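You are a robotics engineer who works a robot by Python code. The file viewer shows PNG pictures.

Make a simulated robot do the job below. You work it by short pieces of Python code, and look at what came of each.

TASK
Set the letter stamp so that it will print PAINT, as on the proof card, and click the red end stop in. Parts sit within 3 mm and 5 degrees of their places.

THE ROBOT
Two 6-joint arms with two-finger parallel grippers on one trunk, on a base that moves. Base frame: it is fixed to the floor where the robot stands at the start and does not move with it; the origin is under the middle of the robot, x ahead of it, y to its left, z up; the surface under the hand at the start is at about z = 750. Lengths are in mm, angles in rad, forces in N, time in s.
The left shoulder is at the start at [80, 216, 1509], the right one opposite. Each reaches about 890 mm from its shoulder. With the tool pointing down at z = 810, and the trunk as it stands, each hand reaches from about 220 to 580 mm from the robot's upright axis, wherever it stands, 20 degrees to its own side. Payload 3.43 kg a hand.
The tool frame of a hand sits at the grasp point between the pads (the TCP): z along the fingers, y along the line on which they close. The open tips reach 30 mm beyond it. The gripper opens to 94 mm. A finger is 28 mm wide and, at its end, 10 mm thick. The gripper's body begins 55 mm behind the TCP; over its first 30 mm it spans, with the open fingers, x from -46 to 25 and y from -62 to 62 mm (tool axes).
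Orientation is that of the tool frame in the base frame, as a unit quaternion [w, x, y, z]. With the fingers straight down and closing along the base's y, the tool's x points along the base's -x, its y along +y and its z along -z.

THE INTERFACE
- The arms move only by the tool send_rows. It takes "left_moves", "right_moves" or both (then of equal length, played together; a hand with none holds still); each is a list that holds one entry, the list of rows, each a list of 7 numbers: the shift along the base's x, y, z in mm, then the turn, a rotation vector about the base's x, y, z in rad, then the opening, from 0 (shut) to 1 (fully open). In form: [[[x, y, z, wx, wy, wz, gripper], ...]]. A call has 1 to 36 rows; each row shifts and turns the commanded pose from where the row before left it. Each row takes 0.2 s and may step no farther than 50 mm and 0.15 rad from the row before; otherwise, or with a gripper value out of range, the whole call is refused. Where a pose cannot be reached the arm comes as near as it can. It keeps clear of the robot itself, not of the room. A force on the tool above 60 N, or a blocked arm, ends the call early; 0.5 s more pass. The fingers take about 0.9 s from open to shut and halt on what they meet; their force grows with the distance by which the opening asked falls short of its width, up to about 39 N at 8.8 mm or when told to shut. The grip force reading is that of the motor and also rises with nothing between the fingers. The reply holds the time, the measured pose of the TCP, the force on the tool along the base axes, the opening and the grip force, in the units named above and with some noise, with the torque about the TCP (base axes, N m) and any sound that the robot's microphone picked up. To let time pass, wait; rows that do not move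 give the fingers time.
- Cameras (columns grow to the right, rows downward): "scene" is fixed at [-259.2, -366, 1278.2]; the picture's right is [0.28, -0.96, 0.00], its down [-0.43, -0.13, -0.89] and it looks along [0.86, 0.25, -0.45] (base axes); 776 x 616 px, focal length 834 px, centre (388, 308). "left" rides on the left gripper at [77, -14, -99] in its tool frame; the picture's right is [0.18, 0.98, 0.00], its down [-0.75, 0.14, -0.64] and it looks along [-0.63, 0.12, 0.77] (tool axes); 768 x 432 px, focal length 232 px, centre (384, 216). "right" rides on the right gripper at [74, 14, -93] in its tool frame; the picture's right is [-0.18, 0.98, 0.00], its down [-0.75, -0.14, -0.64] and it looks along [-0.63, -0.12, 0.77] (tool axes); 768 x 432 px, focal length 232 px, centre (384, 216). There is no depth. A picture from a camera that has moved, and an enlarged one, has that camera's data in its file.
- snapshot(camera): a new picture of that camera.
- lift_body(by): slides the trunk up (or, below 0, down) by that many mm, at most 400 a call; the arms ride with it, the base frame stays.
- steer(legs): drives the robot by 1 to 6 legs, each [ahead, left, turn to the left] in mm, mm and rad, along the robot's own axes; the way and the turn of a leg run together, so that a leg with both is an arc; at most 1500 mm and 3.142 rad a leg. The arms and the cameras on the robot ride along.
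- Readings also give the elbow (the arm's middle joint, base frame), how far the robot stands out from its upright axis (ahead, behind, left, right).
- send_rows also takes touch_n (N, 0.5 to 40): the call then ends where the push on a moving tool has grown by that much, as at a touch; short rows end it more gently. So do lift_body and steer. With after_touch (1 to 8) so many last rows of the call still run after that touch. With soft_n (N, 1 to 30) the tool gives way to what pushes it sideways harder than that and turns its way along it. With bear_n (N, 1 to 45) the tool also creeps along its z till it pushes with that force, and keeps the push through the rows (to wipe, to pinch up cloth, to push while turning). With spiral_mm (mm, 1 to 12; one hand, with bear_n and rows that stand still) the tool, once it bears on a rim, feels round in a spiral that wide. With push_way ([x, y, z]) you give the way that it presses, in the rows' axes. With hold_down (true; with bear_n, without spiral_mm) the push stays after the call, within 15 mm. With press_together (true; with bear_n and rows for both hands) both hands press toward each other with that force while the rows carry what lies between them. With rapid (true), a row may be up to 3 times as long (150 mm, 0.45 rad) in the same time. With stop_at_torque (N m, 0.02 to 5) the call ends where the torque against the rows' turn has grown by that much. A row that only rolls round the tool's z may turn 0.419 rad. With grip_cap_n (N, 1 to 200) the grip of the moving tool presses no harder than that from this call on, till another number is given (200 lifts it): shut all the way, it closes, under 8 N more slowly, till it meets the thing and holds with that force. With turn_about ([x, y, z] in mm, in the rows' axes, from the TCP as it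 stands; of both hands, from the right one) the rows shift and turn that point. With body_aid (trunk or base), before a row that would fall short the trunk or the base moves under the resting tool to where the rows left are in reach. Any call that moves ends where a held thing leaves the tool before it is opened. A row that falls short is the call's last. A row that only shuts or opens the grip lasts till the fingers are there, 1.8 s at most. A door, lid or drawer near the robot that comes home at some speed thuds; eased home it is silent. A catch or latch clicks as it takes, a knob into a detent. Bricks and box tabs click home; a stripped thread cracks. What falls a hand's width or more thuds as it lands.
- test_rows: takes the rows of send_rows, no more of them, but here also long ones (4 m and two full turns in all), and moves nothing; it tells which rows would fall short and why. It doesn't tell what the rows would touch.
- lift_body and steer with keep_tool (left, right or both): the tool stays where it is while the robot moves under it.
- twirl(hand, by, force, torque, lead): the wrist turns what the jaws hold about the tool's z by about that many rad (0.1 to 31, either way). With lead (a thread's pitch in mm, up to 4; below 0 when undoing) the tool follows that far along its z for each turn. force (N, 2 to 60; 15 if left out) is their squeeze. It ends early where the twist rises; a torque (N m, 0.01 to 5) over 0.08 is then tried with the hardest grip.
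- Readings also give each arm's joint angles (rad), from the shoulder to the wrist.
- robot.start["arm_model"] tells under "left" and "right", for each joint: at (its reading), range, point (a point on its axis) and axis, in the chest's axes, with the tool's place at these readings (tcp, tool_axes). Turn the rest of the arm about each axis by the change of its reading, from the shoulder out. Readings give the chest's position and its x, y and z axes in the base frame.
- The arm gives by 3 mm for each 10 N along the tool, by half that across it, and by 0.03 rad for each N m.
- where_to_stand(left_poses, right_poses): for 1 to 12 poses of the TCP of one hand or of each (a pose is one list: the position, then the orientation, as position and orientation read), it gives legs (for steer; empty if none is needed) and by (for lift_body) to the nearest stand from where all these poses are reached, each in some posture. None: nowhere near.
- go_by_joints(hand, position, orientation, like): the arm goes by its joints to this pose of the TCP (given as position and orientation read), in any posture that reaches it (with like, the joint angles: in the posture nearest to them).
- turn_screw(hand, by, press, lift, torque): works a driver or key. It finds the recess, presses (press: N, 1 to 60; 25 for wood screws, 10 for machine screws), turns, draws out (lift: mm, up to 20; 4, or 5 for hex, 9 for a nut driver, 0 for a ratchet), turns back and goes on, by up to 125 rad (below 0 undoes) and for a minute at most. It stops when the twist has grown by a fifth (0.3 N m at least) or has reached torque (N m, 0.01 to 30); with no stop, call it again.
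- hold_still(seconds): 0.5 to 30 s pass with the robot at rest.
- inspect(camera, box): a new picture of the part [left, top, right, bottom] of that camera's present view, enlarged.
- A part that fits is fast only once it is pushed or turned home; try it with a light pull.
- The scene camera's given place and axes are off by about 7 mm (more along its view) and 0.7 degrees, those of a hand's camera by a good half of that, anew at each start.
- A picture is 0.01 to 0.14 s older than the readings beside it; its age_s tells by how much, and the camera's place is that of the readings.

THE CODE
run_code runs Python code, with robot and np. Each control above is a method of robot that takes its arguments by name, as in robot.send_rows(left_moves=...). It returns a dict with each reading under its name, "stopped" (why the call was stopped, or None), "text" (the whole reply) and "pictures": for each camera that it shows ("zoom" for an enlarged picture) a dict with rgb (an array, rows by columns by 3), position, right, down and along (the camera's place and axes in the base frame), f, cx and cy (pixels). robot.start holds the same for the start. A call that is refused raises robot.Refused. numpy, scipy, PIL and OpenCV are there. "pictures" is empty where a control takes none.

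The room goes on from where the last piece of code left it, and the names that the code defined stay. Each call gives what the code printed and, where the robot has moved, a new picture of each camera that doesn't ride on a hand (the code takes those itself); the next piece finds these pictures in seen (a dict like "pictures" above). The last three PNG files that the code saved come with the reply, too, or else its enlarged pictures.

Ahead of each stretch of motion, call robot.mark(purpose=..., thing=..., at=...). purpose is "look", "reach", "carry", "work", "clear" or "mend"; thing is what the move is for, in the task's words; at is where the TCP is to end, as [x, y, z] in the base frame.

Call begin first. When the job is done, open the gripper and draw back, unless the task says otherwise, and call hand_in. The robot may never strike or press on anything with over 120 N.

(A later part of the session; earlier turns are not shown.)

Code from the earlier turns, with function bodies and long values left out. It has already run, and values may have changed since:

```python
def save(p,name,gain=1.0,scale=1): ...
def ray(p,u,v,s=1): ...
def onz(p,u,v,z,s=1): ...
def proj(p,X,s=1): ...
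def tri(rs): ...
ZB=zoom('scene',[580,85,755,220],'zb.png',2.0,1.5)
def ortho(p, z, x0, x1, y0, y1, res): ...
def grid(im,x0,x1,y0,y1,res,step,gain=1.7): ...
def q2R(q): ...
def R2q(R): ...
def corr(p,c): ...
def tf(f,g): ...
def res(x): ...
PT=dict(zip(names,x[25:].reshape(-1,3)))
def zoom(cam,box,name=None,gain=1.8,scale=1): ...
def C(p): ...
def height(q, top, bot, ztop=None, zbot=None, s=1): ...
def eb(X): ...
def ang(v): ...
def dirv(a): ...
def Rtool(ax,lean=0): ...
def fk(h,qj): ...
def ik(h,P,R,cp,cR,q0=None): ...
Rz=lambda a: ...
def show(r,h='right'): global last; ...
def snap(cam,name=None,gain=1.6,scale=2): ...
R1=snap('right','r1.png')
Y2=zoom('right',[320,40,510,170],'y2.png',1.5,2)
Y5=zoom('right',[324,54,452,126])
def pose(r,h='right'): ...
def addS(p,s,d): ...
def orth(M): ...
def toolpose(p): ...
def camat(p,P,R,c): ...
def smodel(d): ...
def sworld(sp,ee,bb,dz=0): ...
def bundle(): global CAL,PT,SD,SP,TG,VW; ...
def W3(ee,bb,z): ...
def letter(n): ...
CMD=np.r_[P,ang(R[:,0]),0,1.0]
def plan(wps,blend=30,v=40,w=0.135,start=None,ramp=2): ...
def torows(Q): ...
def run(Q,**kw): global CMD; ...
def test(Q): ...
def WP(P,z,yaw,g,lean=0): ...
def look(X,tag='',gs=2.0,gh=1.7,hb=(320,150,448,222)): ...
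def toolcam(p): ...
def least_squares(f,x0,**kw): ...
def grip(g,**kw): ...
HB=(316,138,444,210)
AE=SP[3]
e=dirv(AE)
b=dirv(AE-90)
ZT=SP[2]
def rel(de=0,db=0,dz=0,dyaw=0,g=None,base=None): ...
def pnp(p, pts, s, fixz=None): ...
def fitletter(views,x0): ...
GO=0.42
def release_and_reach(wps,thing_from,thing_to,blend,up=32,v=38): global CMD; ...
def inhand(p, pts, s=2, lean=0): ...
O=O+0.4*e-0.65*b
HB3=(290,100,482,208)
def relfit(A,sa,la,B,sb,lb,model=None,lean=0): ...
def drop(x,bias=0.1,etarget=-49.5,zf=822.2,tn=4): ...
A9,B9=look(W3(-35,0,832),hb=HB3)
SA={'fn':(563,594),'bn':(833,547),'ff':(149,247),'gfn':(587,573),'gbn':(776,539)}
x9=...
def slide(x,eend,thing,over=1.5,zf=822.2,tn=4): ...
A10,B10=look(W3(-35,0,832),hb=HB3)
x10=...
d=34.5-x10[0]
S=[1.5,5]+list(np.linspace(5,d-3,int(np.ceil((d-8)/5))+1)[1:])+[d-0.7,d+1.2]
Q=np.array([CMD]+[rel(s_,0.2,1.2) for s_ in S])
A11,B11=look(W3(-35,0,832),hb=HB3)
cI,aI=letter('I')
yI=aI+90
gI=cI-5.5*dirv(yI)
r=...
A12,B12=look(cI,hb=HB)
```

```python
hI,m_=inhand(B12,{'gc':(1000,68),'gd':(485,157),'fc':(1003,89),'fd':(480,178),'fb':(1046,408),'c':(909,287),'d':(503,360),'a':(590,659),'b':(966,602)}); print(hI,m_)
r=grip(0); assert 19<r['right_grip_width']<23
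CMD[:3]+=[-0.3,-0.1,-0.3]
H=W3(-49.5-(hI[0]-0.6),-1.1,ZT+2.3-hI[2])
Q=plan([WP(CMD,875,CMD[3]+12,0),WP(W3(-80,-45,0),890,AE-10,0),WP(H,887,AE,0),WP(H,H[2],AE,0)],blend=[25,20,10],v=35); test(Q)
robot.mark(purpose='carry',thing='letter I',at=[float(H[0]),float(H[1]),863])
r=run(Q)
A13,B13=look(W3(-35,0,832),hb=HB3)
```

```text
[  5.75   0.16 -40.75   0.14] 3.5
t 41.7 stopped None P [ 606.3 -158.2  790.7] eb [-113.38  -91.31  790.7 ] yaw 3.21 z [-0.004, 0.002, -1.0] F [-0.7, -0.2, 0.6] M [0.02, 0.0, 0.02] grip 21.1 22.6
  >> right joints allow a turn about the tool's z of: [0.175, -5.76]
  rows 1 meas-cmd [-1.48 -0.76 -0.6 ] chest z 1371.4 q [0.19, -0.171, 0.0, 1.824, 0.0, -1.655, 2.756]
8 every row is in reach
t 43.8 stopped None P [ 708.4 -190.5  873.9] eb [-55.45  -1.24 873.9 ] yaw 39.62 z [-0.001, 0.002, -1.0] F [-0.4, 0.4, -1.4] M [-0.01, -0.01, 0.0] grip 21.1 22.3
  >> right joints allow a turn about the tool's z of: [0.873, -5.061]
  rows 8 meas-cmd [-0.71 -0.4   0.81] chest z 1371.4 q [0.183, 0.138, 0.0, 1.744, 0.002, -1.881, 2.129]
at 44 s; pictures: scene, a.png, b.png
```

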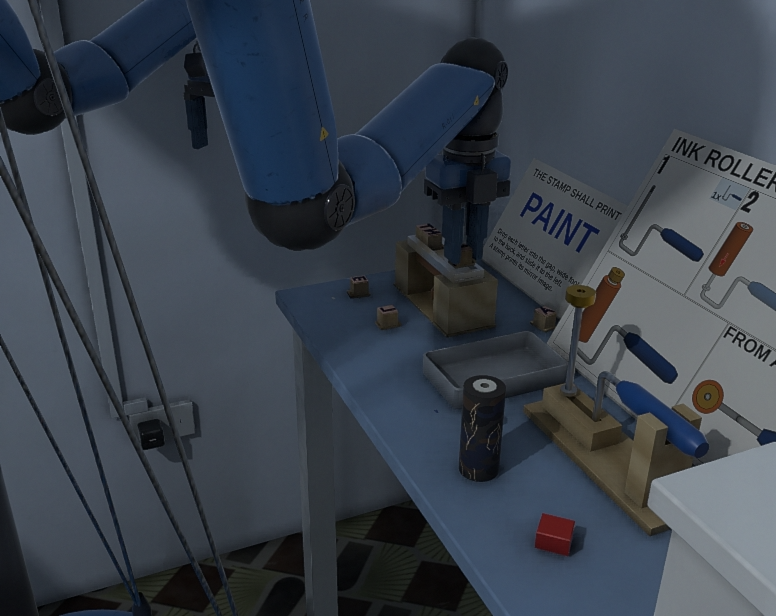

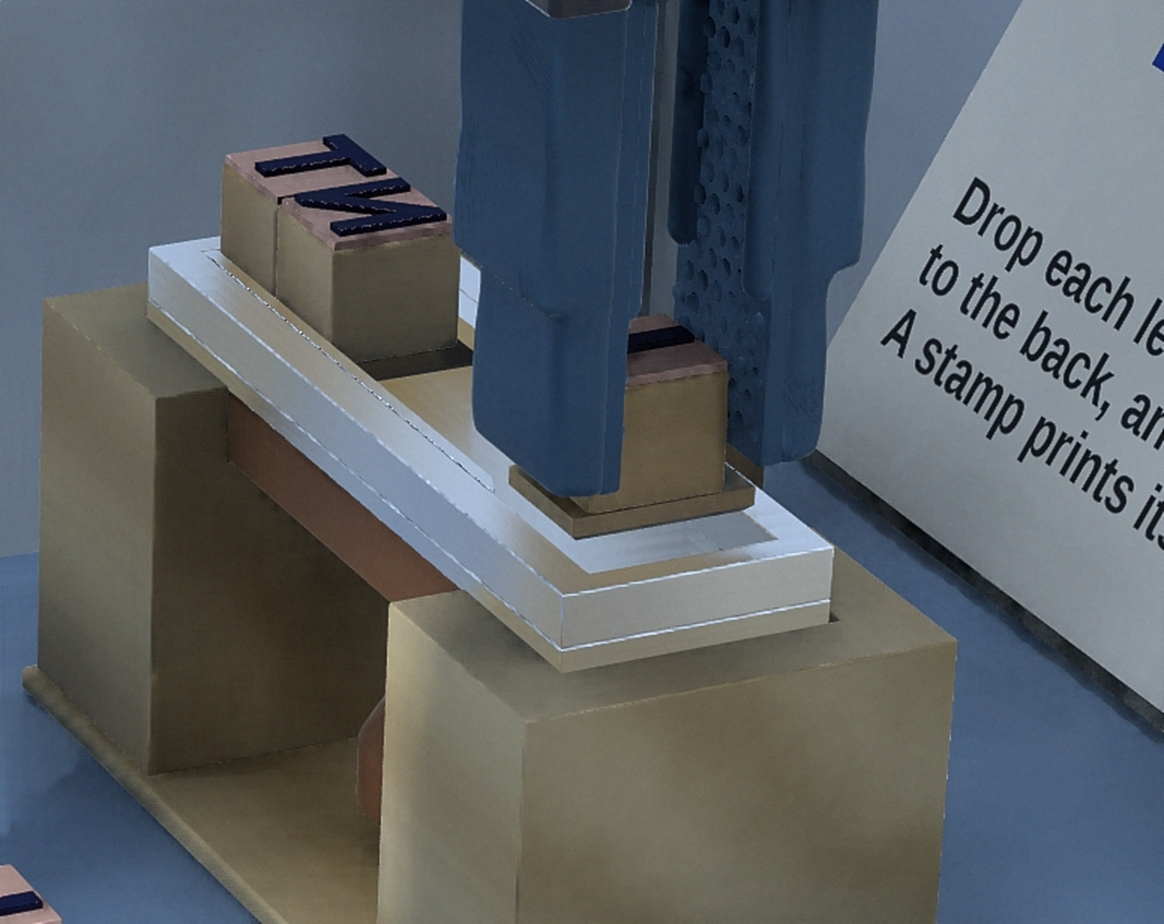

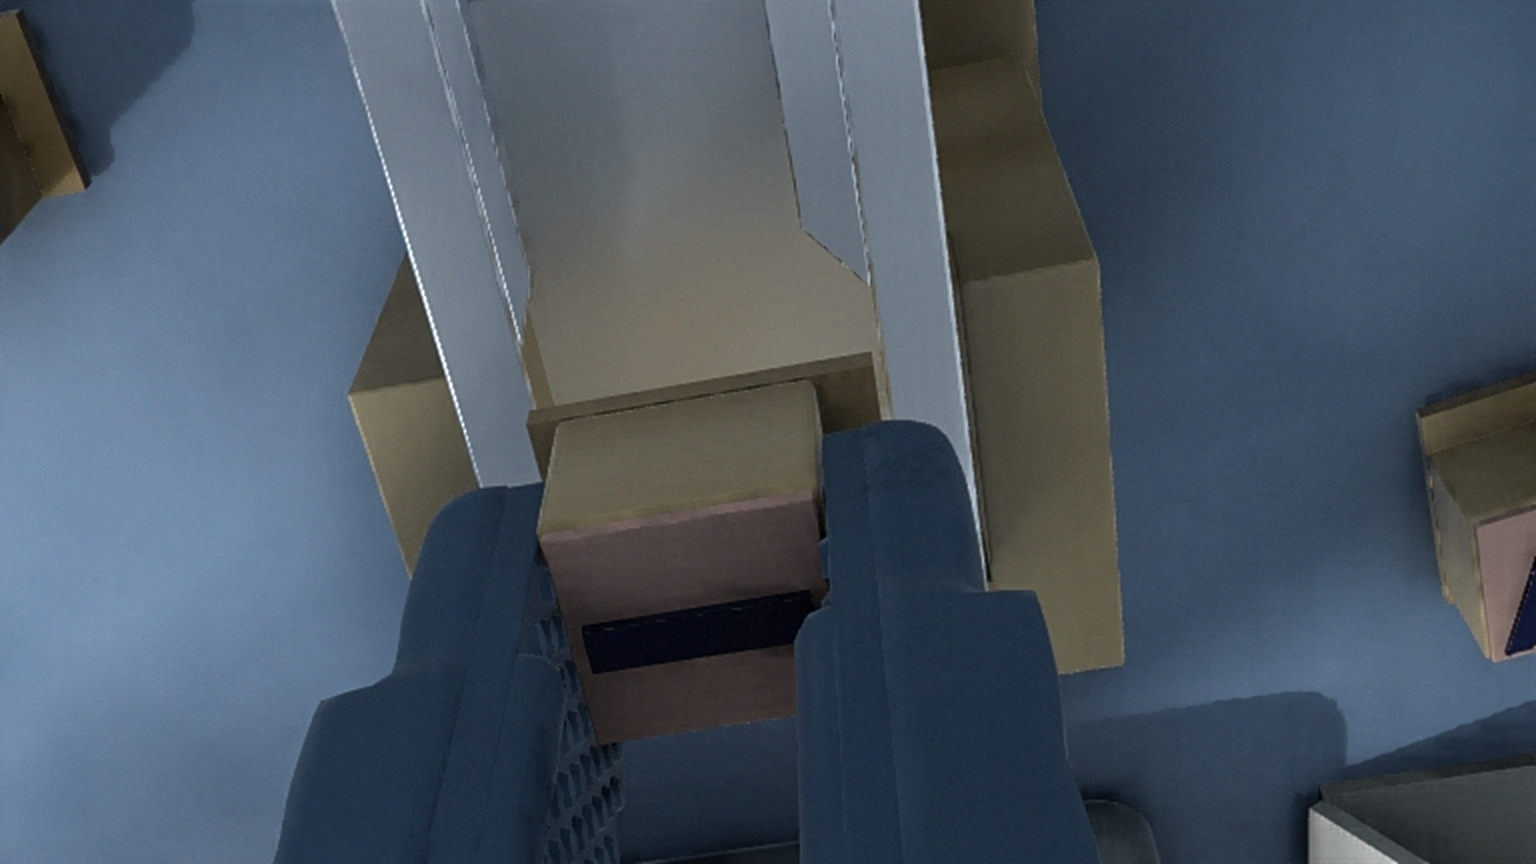

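```python
x13=relfit(A13,SA,{'ga':(575,539),'gb':(754,505),'fa':(575,519),'fb':(755,486),'gd':(509,483),'b':(727,361)},
 B13,[('lbr',(871,287)),('lbt',(803,231)),('lfr',(522,346)),(15.2,(831,5)),(15.2,(891,415)),(-15.2,(423,5)),(21.85,(921,5)),(21.85,(984,550)),(-21.85,(332,5)),(-21.85,(477,480))],{'gc':(871,351),'gd':(530,411),'fc':(873,366),'fd':(527,426),'d':(545,546),'c':(816,497)})
assert abs(x13[1]+1.3)<1.2
r=drop(x13,bias=0.0,etarget=-49.5,zf=823.0)
if not r['stopped']:
    r=slide([-49.3,-1.3,823.0],14.6,'letter I',over=1.2,zf=823.0,tn=5)
A14,B14=look(W3(-35,0,832),hb=HB3)
```

```text
part e,b,z,yaw [-49.05  -1.38 833.14   0.28] tool [-54.85  -1.54 873.43  39.5 ] stamp shift [ 0.15  0.08 -0.  ] maxres 2.3
t 45.3 stopped None P [ 709.2 -190.7  863. ] eb [-54.96  -0.58 863.  ] yaw 39.52 z [-0.001, 0.002, -1.0] F [0.5, 0.3, -0.3] M [0.0, -0.03, 0.0] grip 21.1 22.8
  >> right joints allow a turn about the tool's z of: [0.873, -5.061]
  rows 6 meas-cmd [ 0.39 -0.25  0.05] chest z 1371.4 q [0.187, 0.133, 0.0, 1.717, 0.002, -1.85, 2.128]
t 48.9 stopped None P [ 759.  -150.4  862.7] eb [  9.09   0.22 862.7 ] yaw 39.52 z [-0.003, 0.001, -1.0] F [-1.5, -0.2, 1.9] M [-0.02, 0.06, 0.05] grip 21.1 22.6
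  >> right joints allow a turn about the tool's z of: [0.698, -5.236]
  rows 16 meas-cmd [-0.06 -1.34 -0.25] chest z 1371.4 q [0.059, 0.237, 0.0, 1.578, 0.0, -1.817, 2.255]
at 49 s; pictures: scene, a.png, b.png
```

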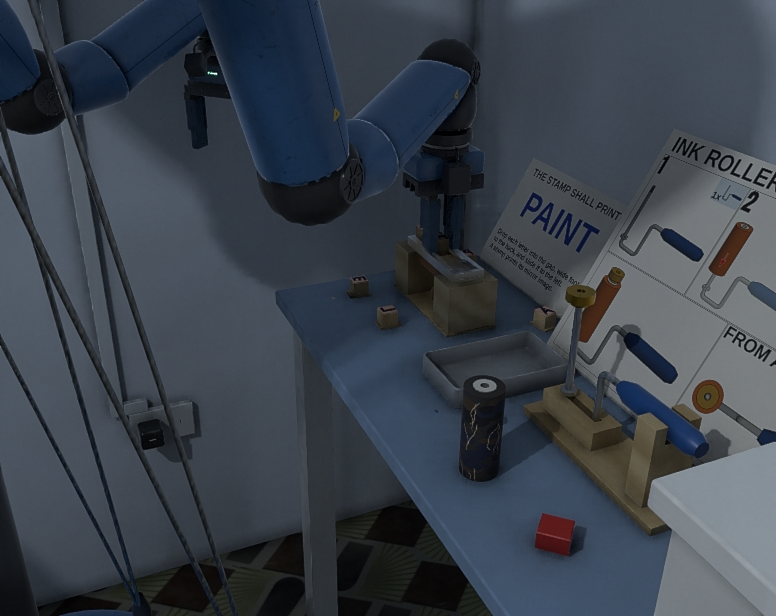

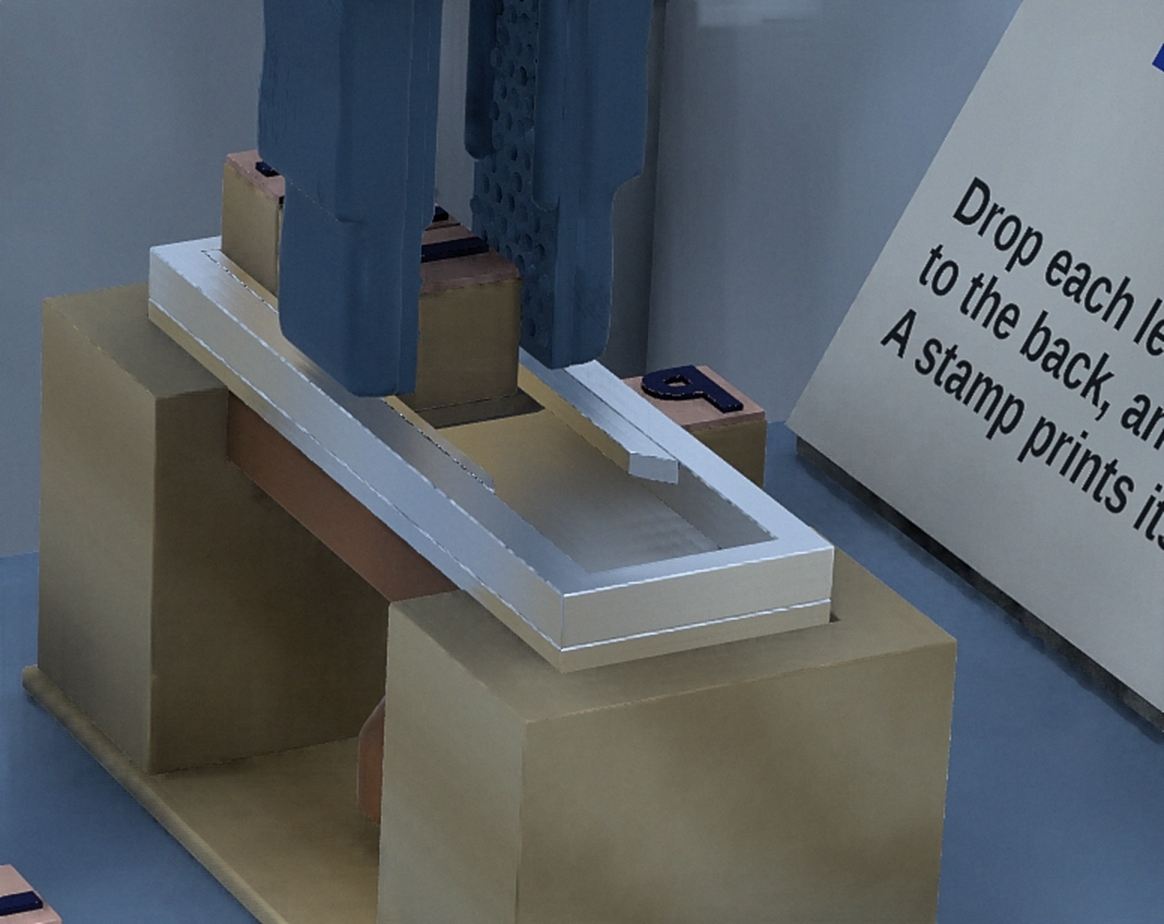

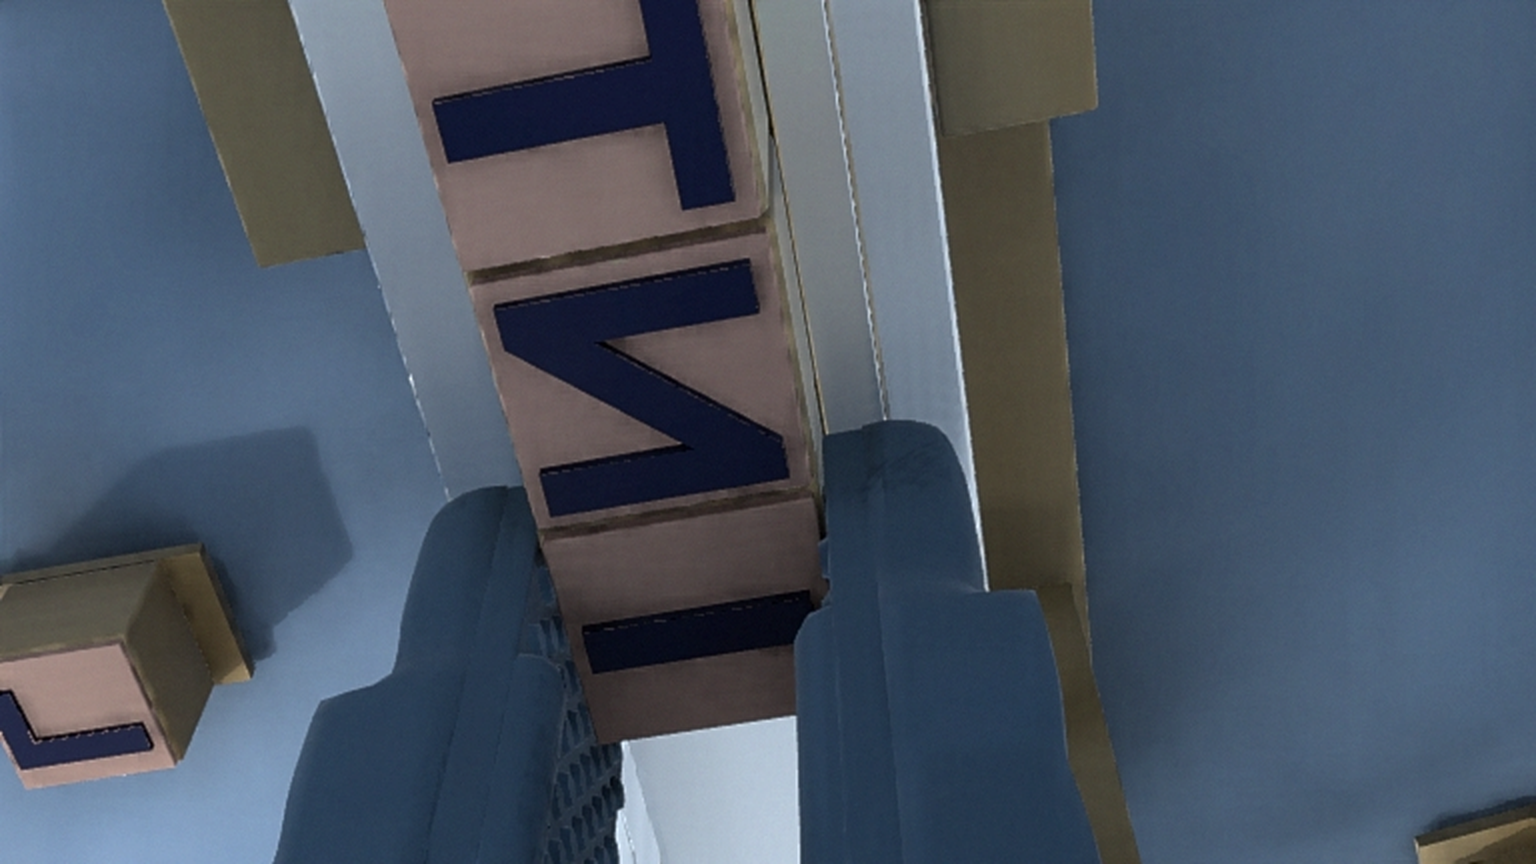

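```python
def plane_n(q,p1,p2,s): 
    n=np.cross(ray(q,*p1,s)[1],ray(q,*p2,s)[1]); return n/np.linalg.norm(n)
n1=plane_n(C(Y2),(470,73),(97,860),2); o,d=ray(C(ZB),628,305,1.5); BTL=o+d*((C(Y2)['position']-o)@n1)/(d@n1)
BBL=PT['big_bl']; BB2=onz(C(R1),594,0,BBL[2],2); CBR=onz(C(Y5),575,570,PT['card_bl'][2],2)
print('big',eb(BBL),eb(BTL),eb(BB2),'small',eb(PT['card_bl']),eb(PT['card_tl']),eb(CBR))
def rectd(X,o,u_,v_):
    lu,lv=np.linalg.norm(u_),np.linalg.norm(v_); u_=u_/lu; v_=v_/lv; d=X-o
    return np.linalg.norm(d-np.clip(d@u_,0,lu)[:,None]*u_-np.clip(d@v_,0,lv)[:,None]*v_,axis=1).min()
def boxd(X,lo,hi):
    Y=np.stack([(X-O)@e,(X-O)@b,X[:,2]],1); return np.linalg.norm(Y-np.clip(Y,lo,hi),axis=1).min()
def bx(x0,x1,y0,y1,z0,z1,st=3):
    return np.stack(np.meshgrid(*[np.linspace(a,b_,int(abs(b_-a)/st)+2) for a,b_ in((x0,x1),(y0,y1),(z0,z1))]),-1).reshape(-1,3)
BODY=np.vstack([bx(-25,25,-48,48,-76,-55),bx(-28,28,-49,49,-113,-76),bx(-46,-24,-18,18,-90,-55),bx(-36,36,-36,36,-180,-113,6),bx(70,115,-2,42,-138,-93,5)])
def hand(w):
    g=max(w[5]*94,21)/2
    Pp=np.vstack([BODY]+[bx(-14,14,s_*g,s_*(g+11),6,30) for s_ in(1,-1)]+[bx(-14,14,s_*(g-2),s_*(g+15),-55,6) for s_ in(1,-1)])
    return w[:3]+Pp@Rtool(w[3],w[4]).T
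def clear(w,lo=4.5,held=False):
    X=hand(w)
    if held: X=np.vstack([X,w[:3]+bx(-12,12,-16,16,17,41)@Rtool(w[3]).T+dirv(w[3])*(6-30*np.sin(np.radians(w[4])))])
    ub=(BB2-BBL); ub=ub/np.linalg.norm(ub)*420
    return dict(big=rectd(X,BBL,BTL-BBL,ub),small=rectd(X,PT['card_bl'],PT['card_tl']-PT['card_bl'],CBR-PT['card_bl']),stand=boxd(X,[-84,-35,750],[84,37,819]),stamp=boxd(X,[-70,-22,750],[70,22,830]),letters=boxd(X,[lo,-12,750],[65,10,848]),tray=boxd(X,[-250,-108,750],[-148,48,778]))
def grasp(c_,yaw,off,lean,g=0.40,htip=11):
    R=Rtool(yaw,lean); tip=np.array([c_[0],c_[1],750.5+htip])-off*dirv(yaw); P=tip-30*R[:,2]
    return np.r_[P,yaw,lean,g]
cA,aA=letter('A'); cP,aP=letter('P'); print(cA,aA,cP,aP)
for lean in(0,6,8,10,12,15):
  for off in(3,6):
    w=grasp(cA,aA+90,off,lean,htip=9.6+14*np.sin(np.radians(lean))); print(lean,off,{k:round(v,1) for k,v in clear(w).items()})
for lean in(0,6,8,10):
    w=grasp(cP,aP+90,6.5,lean,htip=9.6+14*np.sin(np.radians(lean))); print('P',lean,{k:round(v,1) for k,v in clear(w).items()},ik('right',w[:3],Rtool(w[3],w[4]),np.array([281,162,1371.4]),Rz(-8)))
A15=zoom('scene',[480,270,600,360],'a.png',1.8,1.5); print([proj(C(A15),PT['A_'+k],1.5) for k in 'abcd'])
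```

```text
big [-155.42   69.04  754.83] [-153.56  219.89 1013.87] [-259.43   72.38  754.83] small [119.56 124.49 754.46] [119.14 210.08 901.76] [-119.88  124.45  754.46]
[ 729.14 -298.98  774.19] 49.7476142873407 [ 886.61 -164.08  773.72] 39.87771430151694
0 3 {'big': np.float64(2.1), 'small': np.float64(11.5), 'stand': np.float64(38.6), 'stamp': np.float64(46.0), 'letters': np.float64(88.8), 'tray': np.float64(42.6)}
0 6 {'big': np.float64(2.1), 'small': np.float64(8.9), 'stand': np.float64(40.8), 'stamp': np.float64(48.8), 'letters': np.float64(90.1), 'tray': np.float64(45.6)}
6 3 {'big': np.float64(2.3), 'small': np.float64(12.9), 'stand': np.float64(31.5), 'stamp': np.float64(37.3), 'letters': np.float64(84.1), 'tray': np.float64(40.6)}
6 6 {'big': np.float64(2.2), 'small': np.float64(10.3), 'stand': np.float64(33.4), 'stamp': np.float64(40.1), 'letters': np.float64(85.1), 'tray': np.float64(43.6)}
8 3 {'big': np.float64(4.4), 'small': np.float64(13.4), 'stand': np.float64(29.2), 'stamp': np.float64(34.5), 'letters': np.float64(82.8), 'tray': np.float64(39.8)}
8 6 {'big': np.float64(2.5), 'small': np.float64(10.9), 'stand': np.float64(31.0), 'stamp': np.float64(37.2), 'letters': np.float64(83.7), 'tray': np.float64(42.8)}
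10 3 {'big': np.float64(7.2), 'small': np.float64(13.9), 'stand': np.float64(27.0), 'stamp': np.float64(31.6), 'letters': np.float64(81.6), 'tray': np.float64(39.1)}
10 6 {'big': np.float64(4.8), 'small': np.float64(11.4), 'stand': np.float64(28.7), 'stamp': np.float64(34.3), 'letters': np.float64(82.4), 'tray': np.float64(42.0)}
12 3 {'big': np.float64(10.2), 'small': np.float64(14.5), 'stand': np.float64(24.8), 'stamp': np.float64(28.7), 'letters': np.float64(80.5), 'tray': np.float64(38.2)}
12 6 {'big': np.float64(7.7), 'small': np.float64(11.9), 'stand': np.float64(26.3), 'stamp': np.float64(31.5), 'letters': np.float64(81.3), 'tray': np.float64(41.2)}
15 3 {'big': np.float64(10.3), 'small': np.float64(15.3), 'stand': np.float64(21.7), 'stamp': np.float64(24.5), 'letters': np.float64(79.3), 'tray': np.float64(37.0)}
15 6 {'big': np.float64(10.6), 'small': np.float64(12.7), 'stand': np.float64(22.9), 'stamp': np.float64(27.2), 'letters': np.float64(79.8), 'tray': np.float64(39.9)}
P 0 {'big': np.float64(204.4), 'small': np.float64(12.9), 'stand': np.float64(45.1), 'stamp': np.float64(54.0), 'letters': np.float64(47.0), 'tray': np.float64(211.1)} (array([ 0.05,  0.87,  0.  ,  0.24,  0.  , -1.12,  0.69]), np.float64(1.7266051585215126e-13))
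P 6 {'big': np.float64(205.0), 'small': np.float64(14.4), 'stand': np.float64(37.2), 'stamp': np.float64(45.2), 'letters': np.float64(40.3), 'tray': np.float64(209.7)} (array([ 0.02,  0.67,  0.  ,  0.65, -0.07, -1.24,  0.74]), np.float64(1.8544181765672934e-13))
P 8 {'big': np.float64(205.4), 'small': np.float64(15.0), 'stand': np.float64(34.6), 'stamp': np.float64(42.2), 'letters': np.float64(38.5), 'tray': np.float64(209.2)} (array([ 0.01,  0.63,  0.  ,  0.71, -0.1 , -1.24,  0.75]), np.float64(1.2836691733970998e-11))
P 10 {'big': np.float64(205.8), 'small': np.float64(15.5), 'stand': np.float64(32.0), 'stamp': np.float64(39.3), 'letters': np.float64(36.9), 'tray': np.float64(208.8)} (array([ 0.  ,  0.6 ,  0.  ,  0.76, -0.12, -1.24,  0.77]), np.float64(2.5074283854056855e-12))
[array([635.24, 467.74]), array([739.46, 432.01]), array([634.73, 373.87]), array([531.64, 408.26])]
at 49 s; pictures: a.png
```

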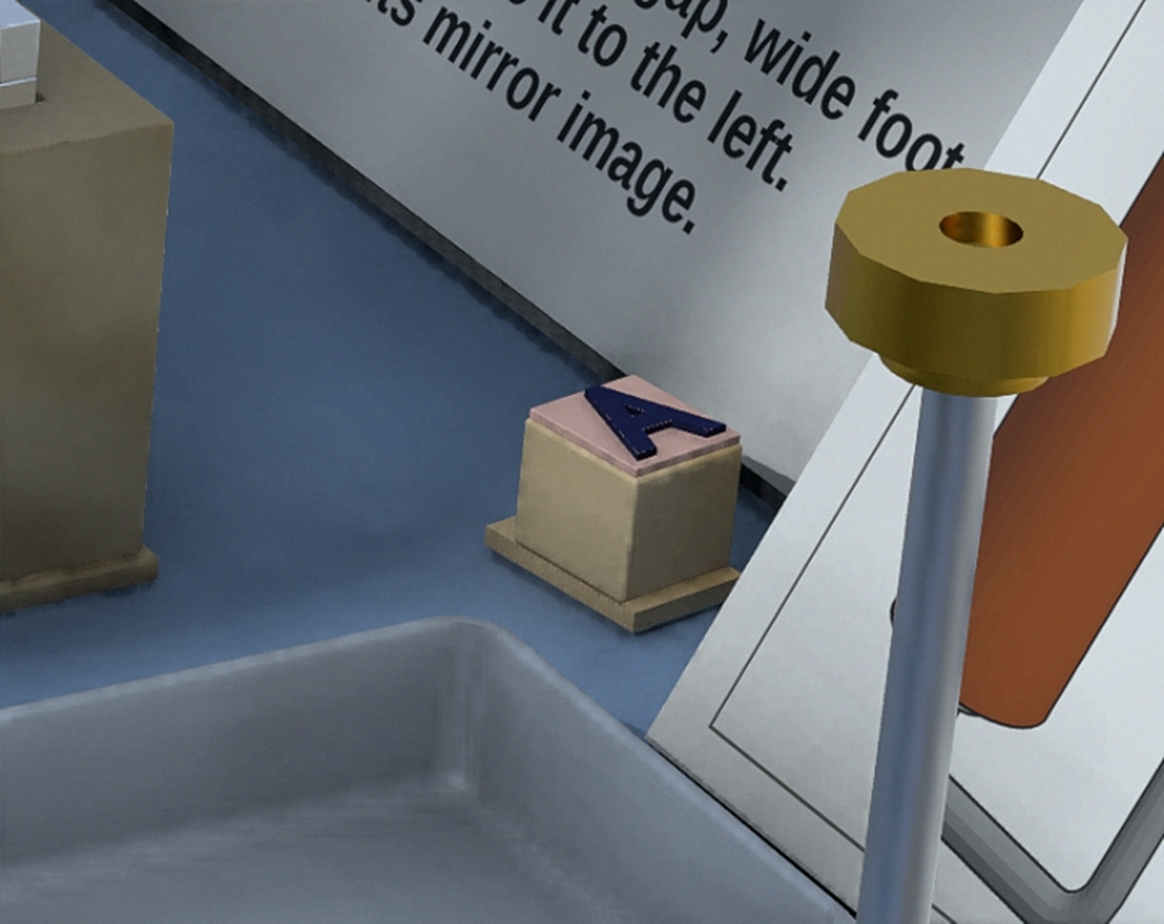

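```python
def place_pose(ee,zfoot,off,lean,htip,g=0,bb=-1.2):
    w=grasp(W3(ee,bb,0),AE,off,lean,g,htip); w[2]+=zfoot-750.5; return w
LA=13; hA=9.8+14*np.sin(np.radians(LA)); LPn=8; hP=9.8+14*np.sin(np.radians(LPn))
wA=grasp(cA,aA+90,6.7,LA,htip=hA); wP=grasp(cP,aP+90,6.5,LPn,htip=hP)
for zc in(1371.4,1391):
    for n,w in(('A',wA),('Ahover',place_pose(-49.5,833,6.7,LA,hA)),('Acarry',place_pose(-49.5,843,6.7,LA,hA)),('Arel',place_pose(-5,823+22,6.7,LA,hA)),('P',wP),('Pcarry',place_pose(-49.5,843,6.5,LPn,hP)),('Prel',place_pose(-25,823+26,6.5,LPn,hP))):
        qq,err=ik('right',w[:3],Rtool(w[3],w[4]),np.array([281,162,zc]),Rz(-8),[0.1,0.2,0,1.6,0,-1.8,1.5]); print(zc,n,np.round(qq,3).tolist(),round(err,1))
def pathclear(Q,**kw):
    D=[clear(Q[i]+(Q[i+1]-Q[i])*t,**kw) for i in range(len(Q)-1) for t in(0.5,1)]
    for k in D[0]: print(k,[int(d[k]) for d in D])
def along(w,d,de=0,db=0,**kw):
    w=w.copy(); w[:3]+=-d*Rtool(w[3],w[4])[:,2]+de*e+db*b; return w
st_=CMD.copy(); st_[5]=GO
wpsA=[WP(W3(-45,30,0),897,AE+45,0.4,5),along(wA,85,8,-5)-[0,0,0,12,0,0],along(wA,35,1),wA]
Q=plan([rel(dz=32,base=st_)]+wpsA,blend=[12,25,25,15],start=st_,w=0.145); print(len(Q)); pathclear(Q)
```

```text
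1371.4 A [0.377, 0.177, 0.0, 1.419, -0.042, -1.373, 0.19] 0.0
1371.4 Ahover [0.083, 0.214, 0.0, 1.628, -0.195, -1.975, 2.161] 0.0
1371.4 Acarry [0.083, 0.219, 0.0, 1.653, -0.198, -2.005, 2.155] 0.0
1371.4 Arel [0.006, 0.298, 0.0, 1.548, -0.184, -1.993, 2.24] 0.0
1371.4 P [0.01, 0.634, 0.0, 0.711, -0.098, -1.243, 0.752] 0.0
1371.4 Pcarry [0.121, 0.188, 0.0, 1.703, -0.123, -1.97, 2.145] 0.0
1371.4 Prel [0.074, 0.231, 0.0, 1.664, -0.12, -1.979, 2.192] 0.0
1391 A [0.377, 0.184, 0.0, 1.348, -0.043, -1.309, 0.193] 0.0
1391 Ahover [0.083, 0.207, 0.0, 1.575, -0.191, -1.917, 2.174] 0.0
1391 Acarry [0.083, 0.211, 0.0, 1.603, -0.193, -1.947, 2.167] 0.0
1391 Arel [0.006, 0.291, 0.0, 1.496, -0.18, -1.936, 2.252] 0.0
1391 P [0.01, 0.686, 0.0, 0.549, -0.102, -1.133, 0.764] 0.0
1391 Pcarry [0.121, 0.179, 0.0, 1.653, -0.121, -1.911, 2.153] 0.0
1391 Prel [0.074, 0.221, 0.0, 1.615, -0.117, -1.921, 2.199] 0.0
17
big [169, 170, 171, 171, 167, 164, 160, 156, 153, 149, 145, 140, 133, 126, 118, 111, 102, 94, 85, 77, 69, 60, 52, 44, 35, 26, 20, 15, 13, 11, 10, 8]
small [124, 127, 130, 133, 131, 129, 126, 124, 121, 119, 116, 114, 112, 109, 106, 103, 100, 97, 94, 90, 87, 84, 80, 77, 71, 65, 51, 38, 29, 20, 15, 11]
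stand [20, 26, 35, 44, 45, 46, 46, 46, 46, 46, 46, 46, 45, 45, 43, 42, 41, 39, 37, 35, 35, 36, 35, 34, 32, 32, 32, 31, 31, 31, 30, 25]
stamp [9, 15, 24, 33, 34, 35, 35, 35, 35, 35, 35, 35, 34, 34, 32, 31, 30, 29, 30, 33, 38, 39, 40, 42, 43, 45, 44, 44, 42, 34, 32, 30]
letters [8, 8, 9, 16, 16, 17, 18, 21, 25, 27, 29, 32, 36, 40, 44, 48, 52, 56, 61, 66, 71, 75, 79, 83, 87, 91, 86, 83, 82, 82, 81, 80]
tray [156, 159, 160, 162, 157, 151, 146, 141, 136, 131, 127, 122, 118, 114, 109, 105, 101, 97, 93, 89, 85, 80, 74, 69, 62, 56, 46, 42, 41, 41, 41, 41]
at 49 s; pictures: none, as the robot has not moved
```

```python
CMD[:3]+=[-0.2,-0.3,0]
robot.mark(purpose='clear',thing='letter I',at=[float(x) for x in CMD[:3]+[0,0,20]])
grip(GO)
r=robot.lift_body(by=20); show(r); CMD[2]+=r['chest position'][2]-1371.4; print(r['chest position'],CMD)
Q=plan([rel(dz=12)]+wpsA,blend=[10,25,25,15],w=0.145,v=32,ramp=3); test(Q)
robot.mark(purpose='reach',thing='letter A',at=[float(x) for x in wA[:3]])
r=run(Q)
A16,B16=look(cA+[0,0,25],hb=HB)
```

```text
t 49.7 stopped None P [ 759.5 -150.3  862.4] eb [  9.54   0.46 862.4 ] yaw 39.52 z [-0.003, 0.001, -1.0] F [-0.6, -0.3, 0.1] M [-0.01, 0.01, 0.03] grip 38.7 0.0
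  >> right joints allow a turn about the tool's z of: [0.698, -5.236]
  rows 1 meas-cmd [ 0.64 -0.94 -0.55] chest z 1371.4 q [0.059, 0.237, 0.0, 1.578, 0.0, -1.817, 2.255]
t 50.7 stopped None P [ 759.2 -148.9  882. ] eb [ 10.21  -0.81 882.  ] yaw 39.52 z [-0.003, 0.001, -1.0] F [0.0, 0.0, 0.2] M [-0.01, -0.02, 0.0] grip 38.7 0.1
[279.6, 161.4, 1391.5] [ 758.86 -149.36  883.05   39.55    0.      0.42]
17 every row is in reach
t 54.5 stopped None P [ 729.6 -299.   792.8] eb [-108.44   95.78  792.8 ] yaw 139.59 z [0.173, -0.146, -0.974] F [0.1, -0.2, -0.2] M [-0.02, 0.0, 0.03] grip 38.7 0.1
  >> right joints allow a turn about the tool's z of: [2.793, -3.142]
  rows 17 meas-cmd [ 0.5  -0.05  0.12] chest z 1391.5 q [0.374, 0.183, 0.0, 1.351, -0.045, -1.307, 0.199]
at 54 s; pictures: scene, a.png, b.png
```

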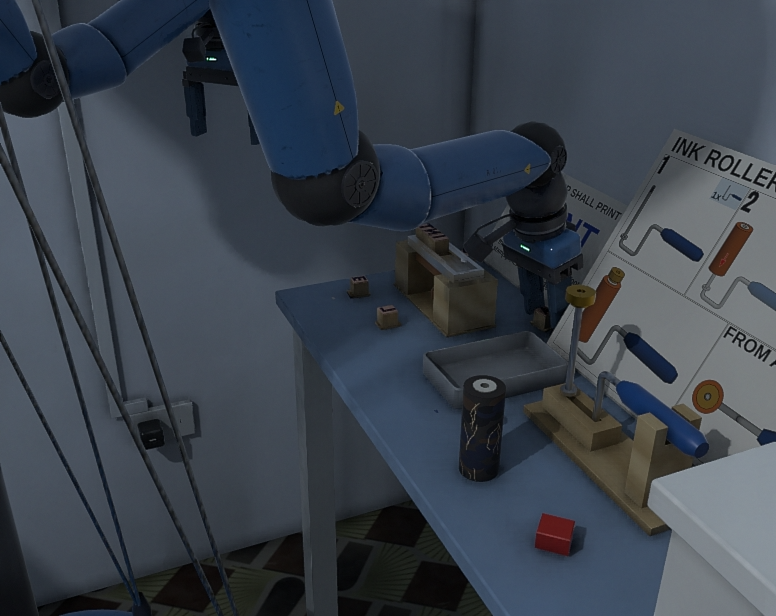

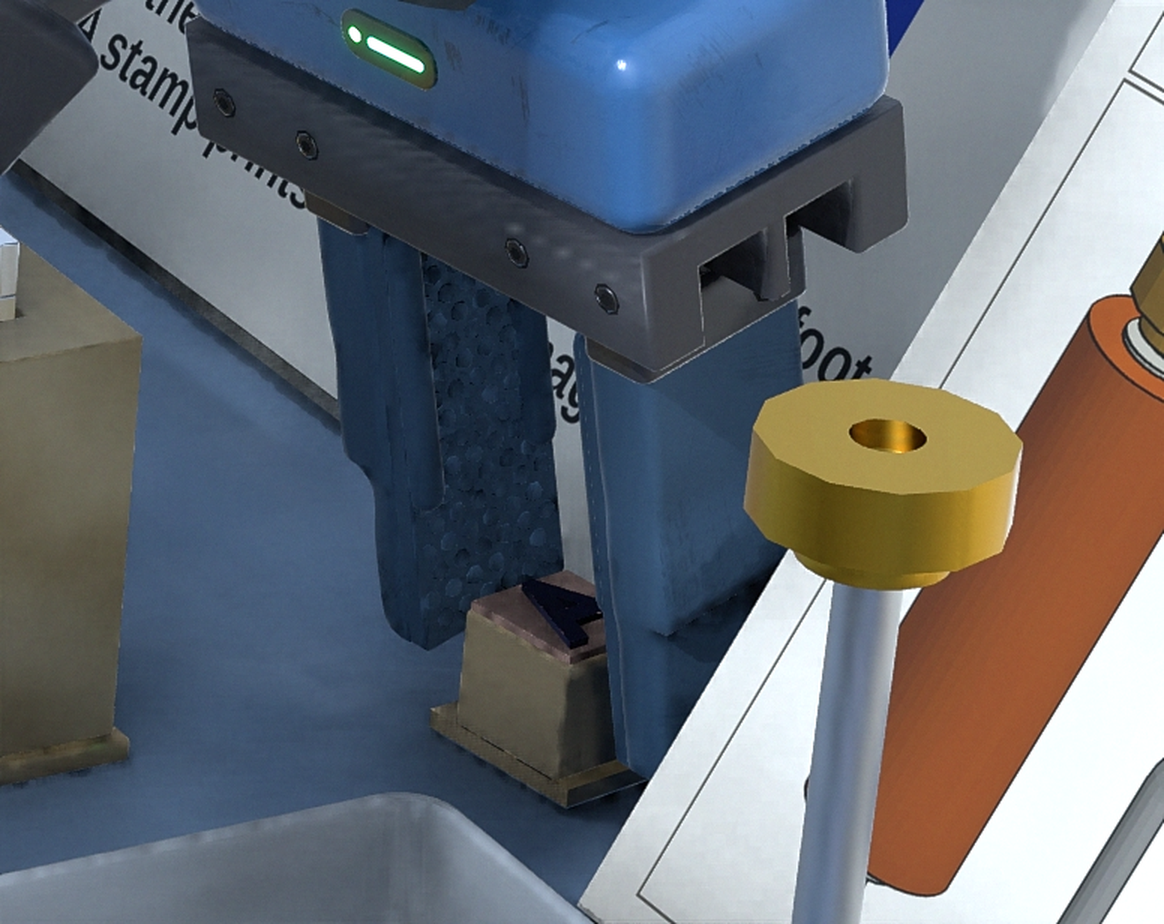

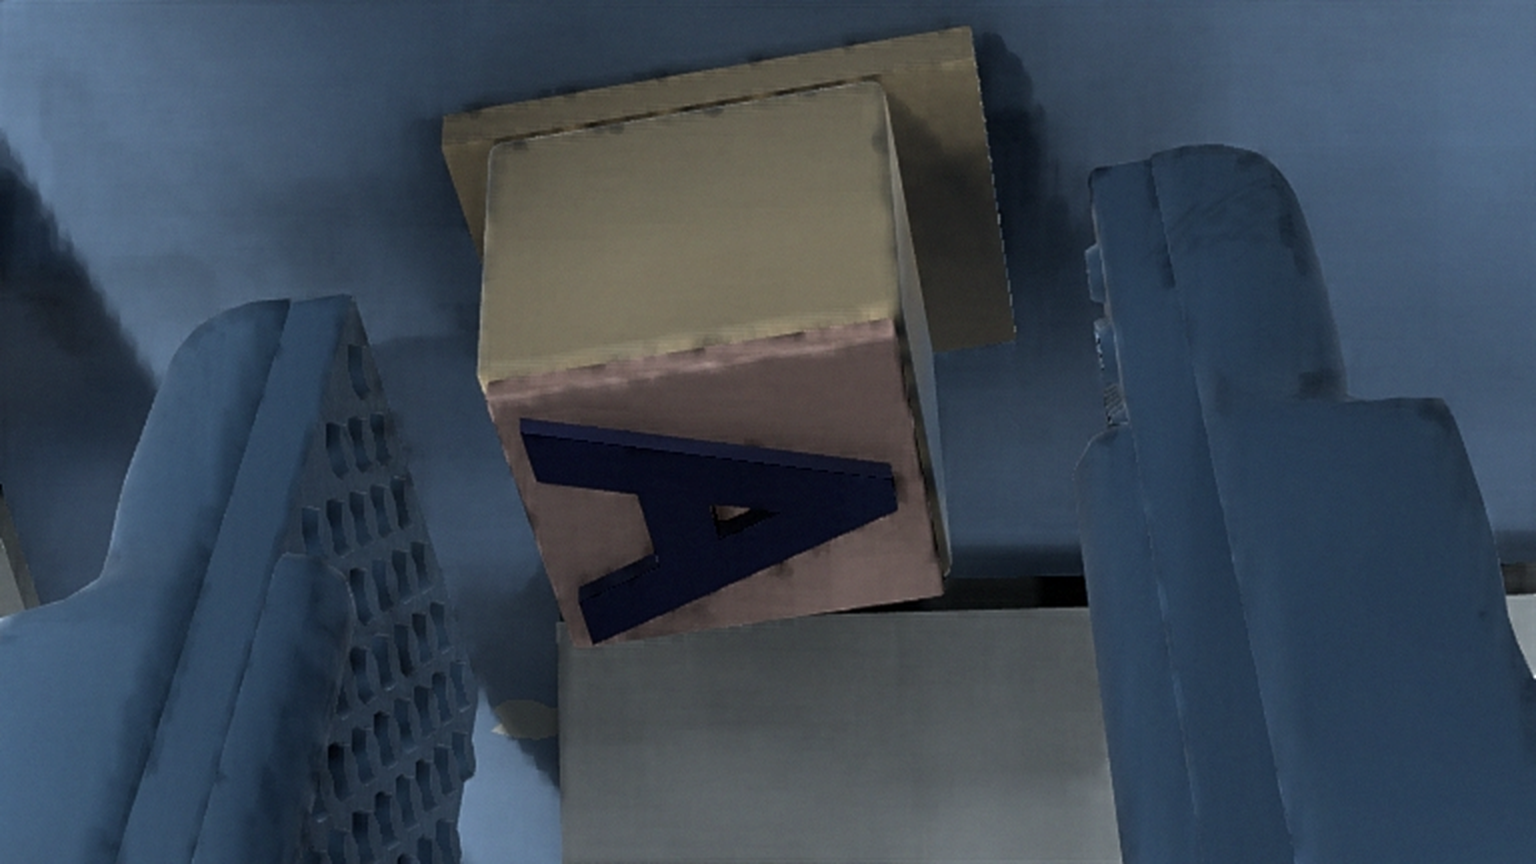

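```python
hAA,m_=inhand(B16,{'gc':(970,26),'gd':(444,116),'fc':(974,57),'fd':(442,147),'fb':(1016,339),'c':(893,334),'d':(489,404),'a':(576,647),'b':(943,594)},lean=LA); print(hAA,m_)
r=grip(0); assert 19<r['right_grip_width']<23
Hh=place_pose(-49.5,ZT+2.5,6.7,LA,hA); w0=CMD.copy()
wps=[along(w0,45,1),along(w0,92,6,-3)-[0,0,0,15,0,0],Hh+[-8*e[0]+12*b[0],-8*e[1]+12*b[1],17,14,0,0],Hh+[0,0,12,0,0,0],Hh]
Q=plan(wps,blend=[20,22,12,8],v=32,w=0.145); test(Q); pathclear(Q,held=True)
```

```text
[ -0.12  -1.11 -42.44  -0.1 ] 3.7
t 55.9 stopped None P [ 729.8 -299.4  792.7] eb [-108.54   96.22  792.7 ] yaw 139.60 z [0.17, -0.147, -0.974] F [0.0, -0.1, 0.0] M [0.02, 0.02, -0.02] grip 21.3 23.3
  >> right joints allow a turn about the tool's z of: [2.793, -3.142]
  rows 1 meas-cmd [ 0.7  -0.45  0.02] chest z 1391.5 q [0.374, 0.185, 0.0, 1.347, -0.045, -1.307, 0.199]
16 every row is in reach
big [12, 15, 21, 22, 25, 27, 30, 36, 41, 47, 52, 58, 63, 69, 74, 80, 85, 90, 94, 98, 101, 104, 107, 110, 113, 116, 119, 122, 124, 125, 124, 123]
small [14, 17, 24, 31, 43, 54, 63, 70, 74, 79, 82, 85, 87, 90, 93, 96, 98, 102, 105, 108, 112, 115, 119, 122, 126, 129, 132, 135, 137, 138, 136, 134]
stand [29, 33, 33, 33, 33, 32, 29, 29, 28, 29, 28, 27, 26, 25, 25, 26, 26, 27, 27, 28, 28, 29, 30, 30, 30, 30, 29, 29, 26, 24, 19, 14]
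stamp [31, 33, 39, 46, 48, 48, 48, 45, 42, 40, 37, 35, 32, 29, 26, 22, 20, 18, 17, 17, 17, 18, 19, 19, 19, 19, 18, 18, 15, 13, 8, 3]
letters [81, 82, 82, 83, 86, 91, 94, 98, 97, 95, 93, 90, 87, 84, 82, 79, 75, 72, 69, 66, 63, 60, 57, 54, 52, 49, 47, 45, 44, 43, 42, 42]
tray [41, 42, 40, 38, 39, 46, 53, 60, 65, 69, 72, 74, 75, 76, 77, 79, 81, 83, 85, 87, 90, 92, 95, 97, 100, 102, 104, 106, 106, 107, 104, 102]
at 56 s; pictures: scene
```

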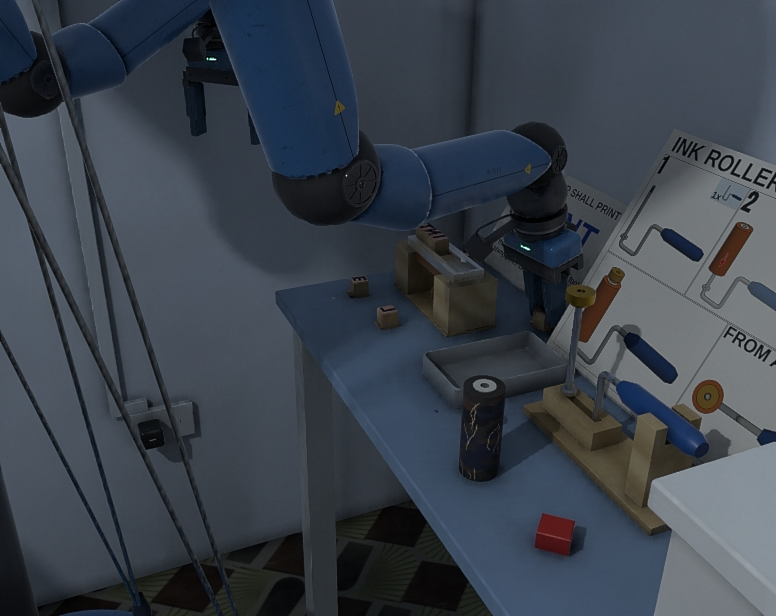

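```python
robot.mark(purpose='carry',thing='letter A',at=[float(Hh[0]),float(Hh[1]),float(Hh[2]-9.5)])
r=run(Q)
A17,B17=look(W3(-35,0,832),hb=HB3)
```

```text
t 59.4 stopped None P [ 713.8 -186.9  874.5] eb [-49.    -0.57 874.5 ] yaw 39.67 z [-0.177, -0.142, -0.974] F [0.3, 1.3, 0.3] M [-0.01, -0.02, 0.0] grip 21.0 22.3
  >> right joints allow a turn about the tool's z of: [0.698, -5.061]
  rows 16 meas-cmd [ 0.75 -0.2  -0.22] chest z 1391.5 q [0.08, 0.211, 0.0, 1.573, -0.19, -1.92, 2.176]
at 59 s; pictures: scene, a.png, b.png
```

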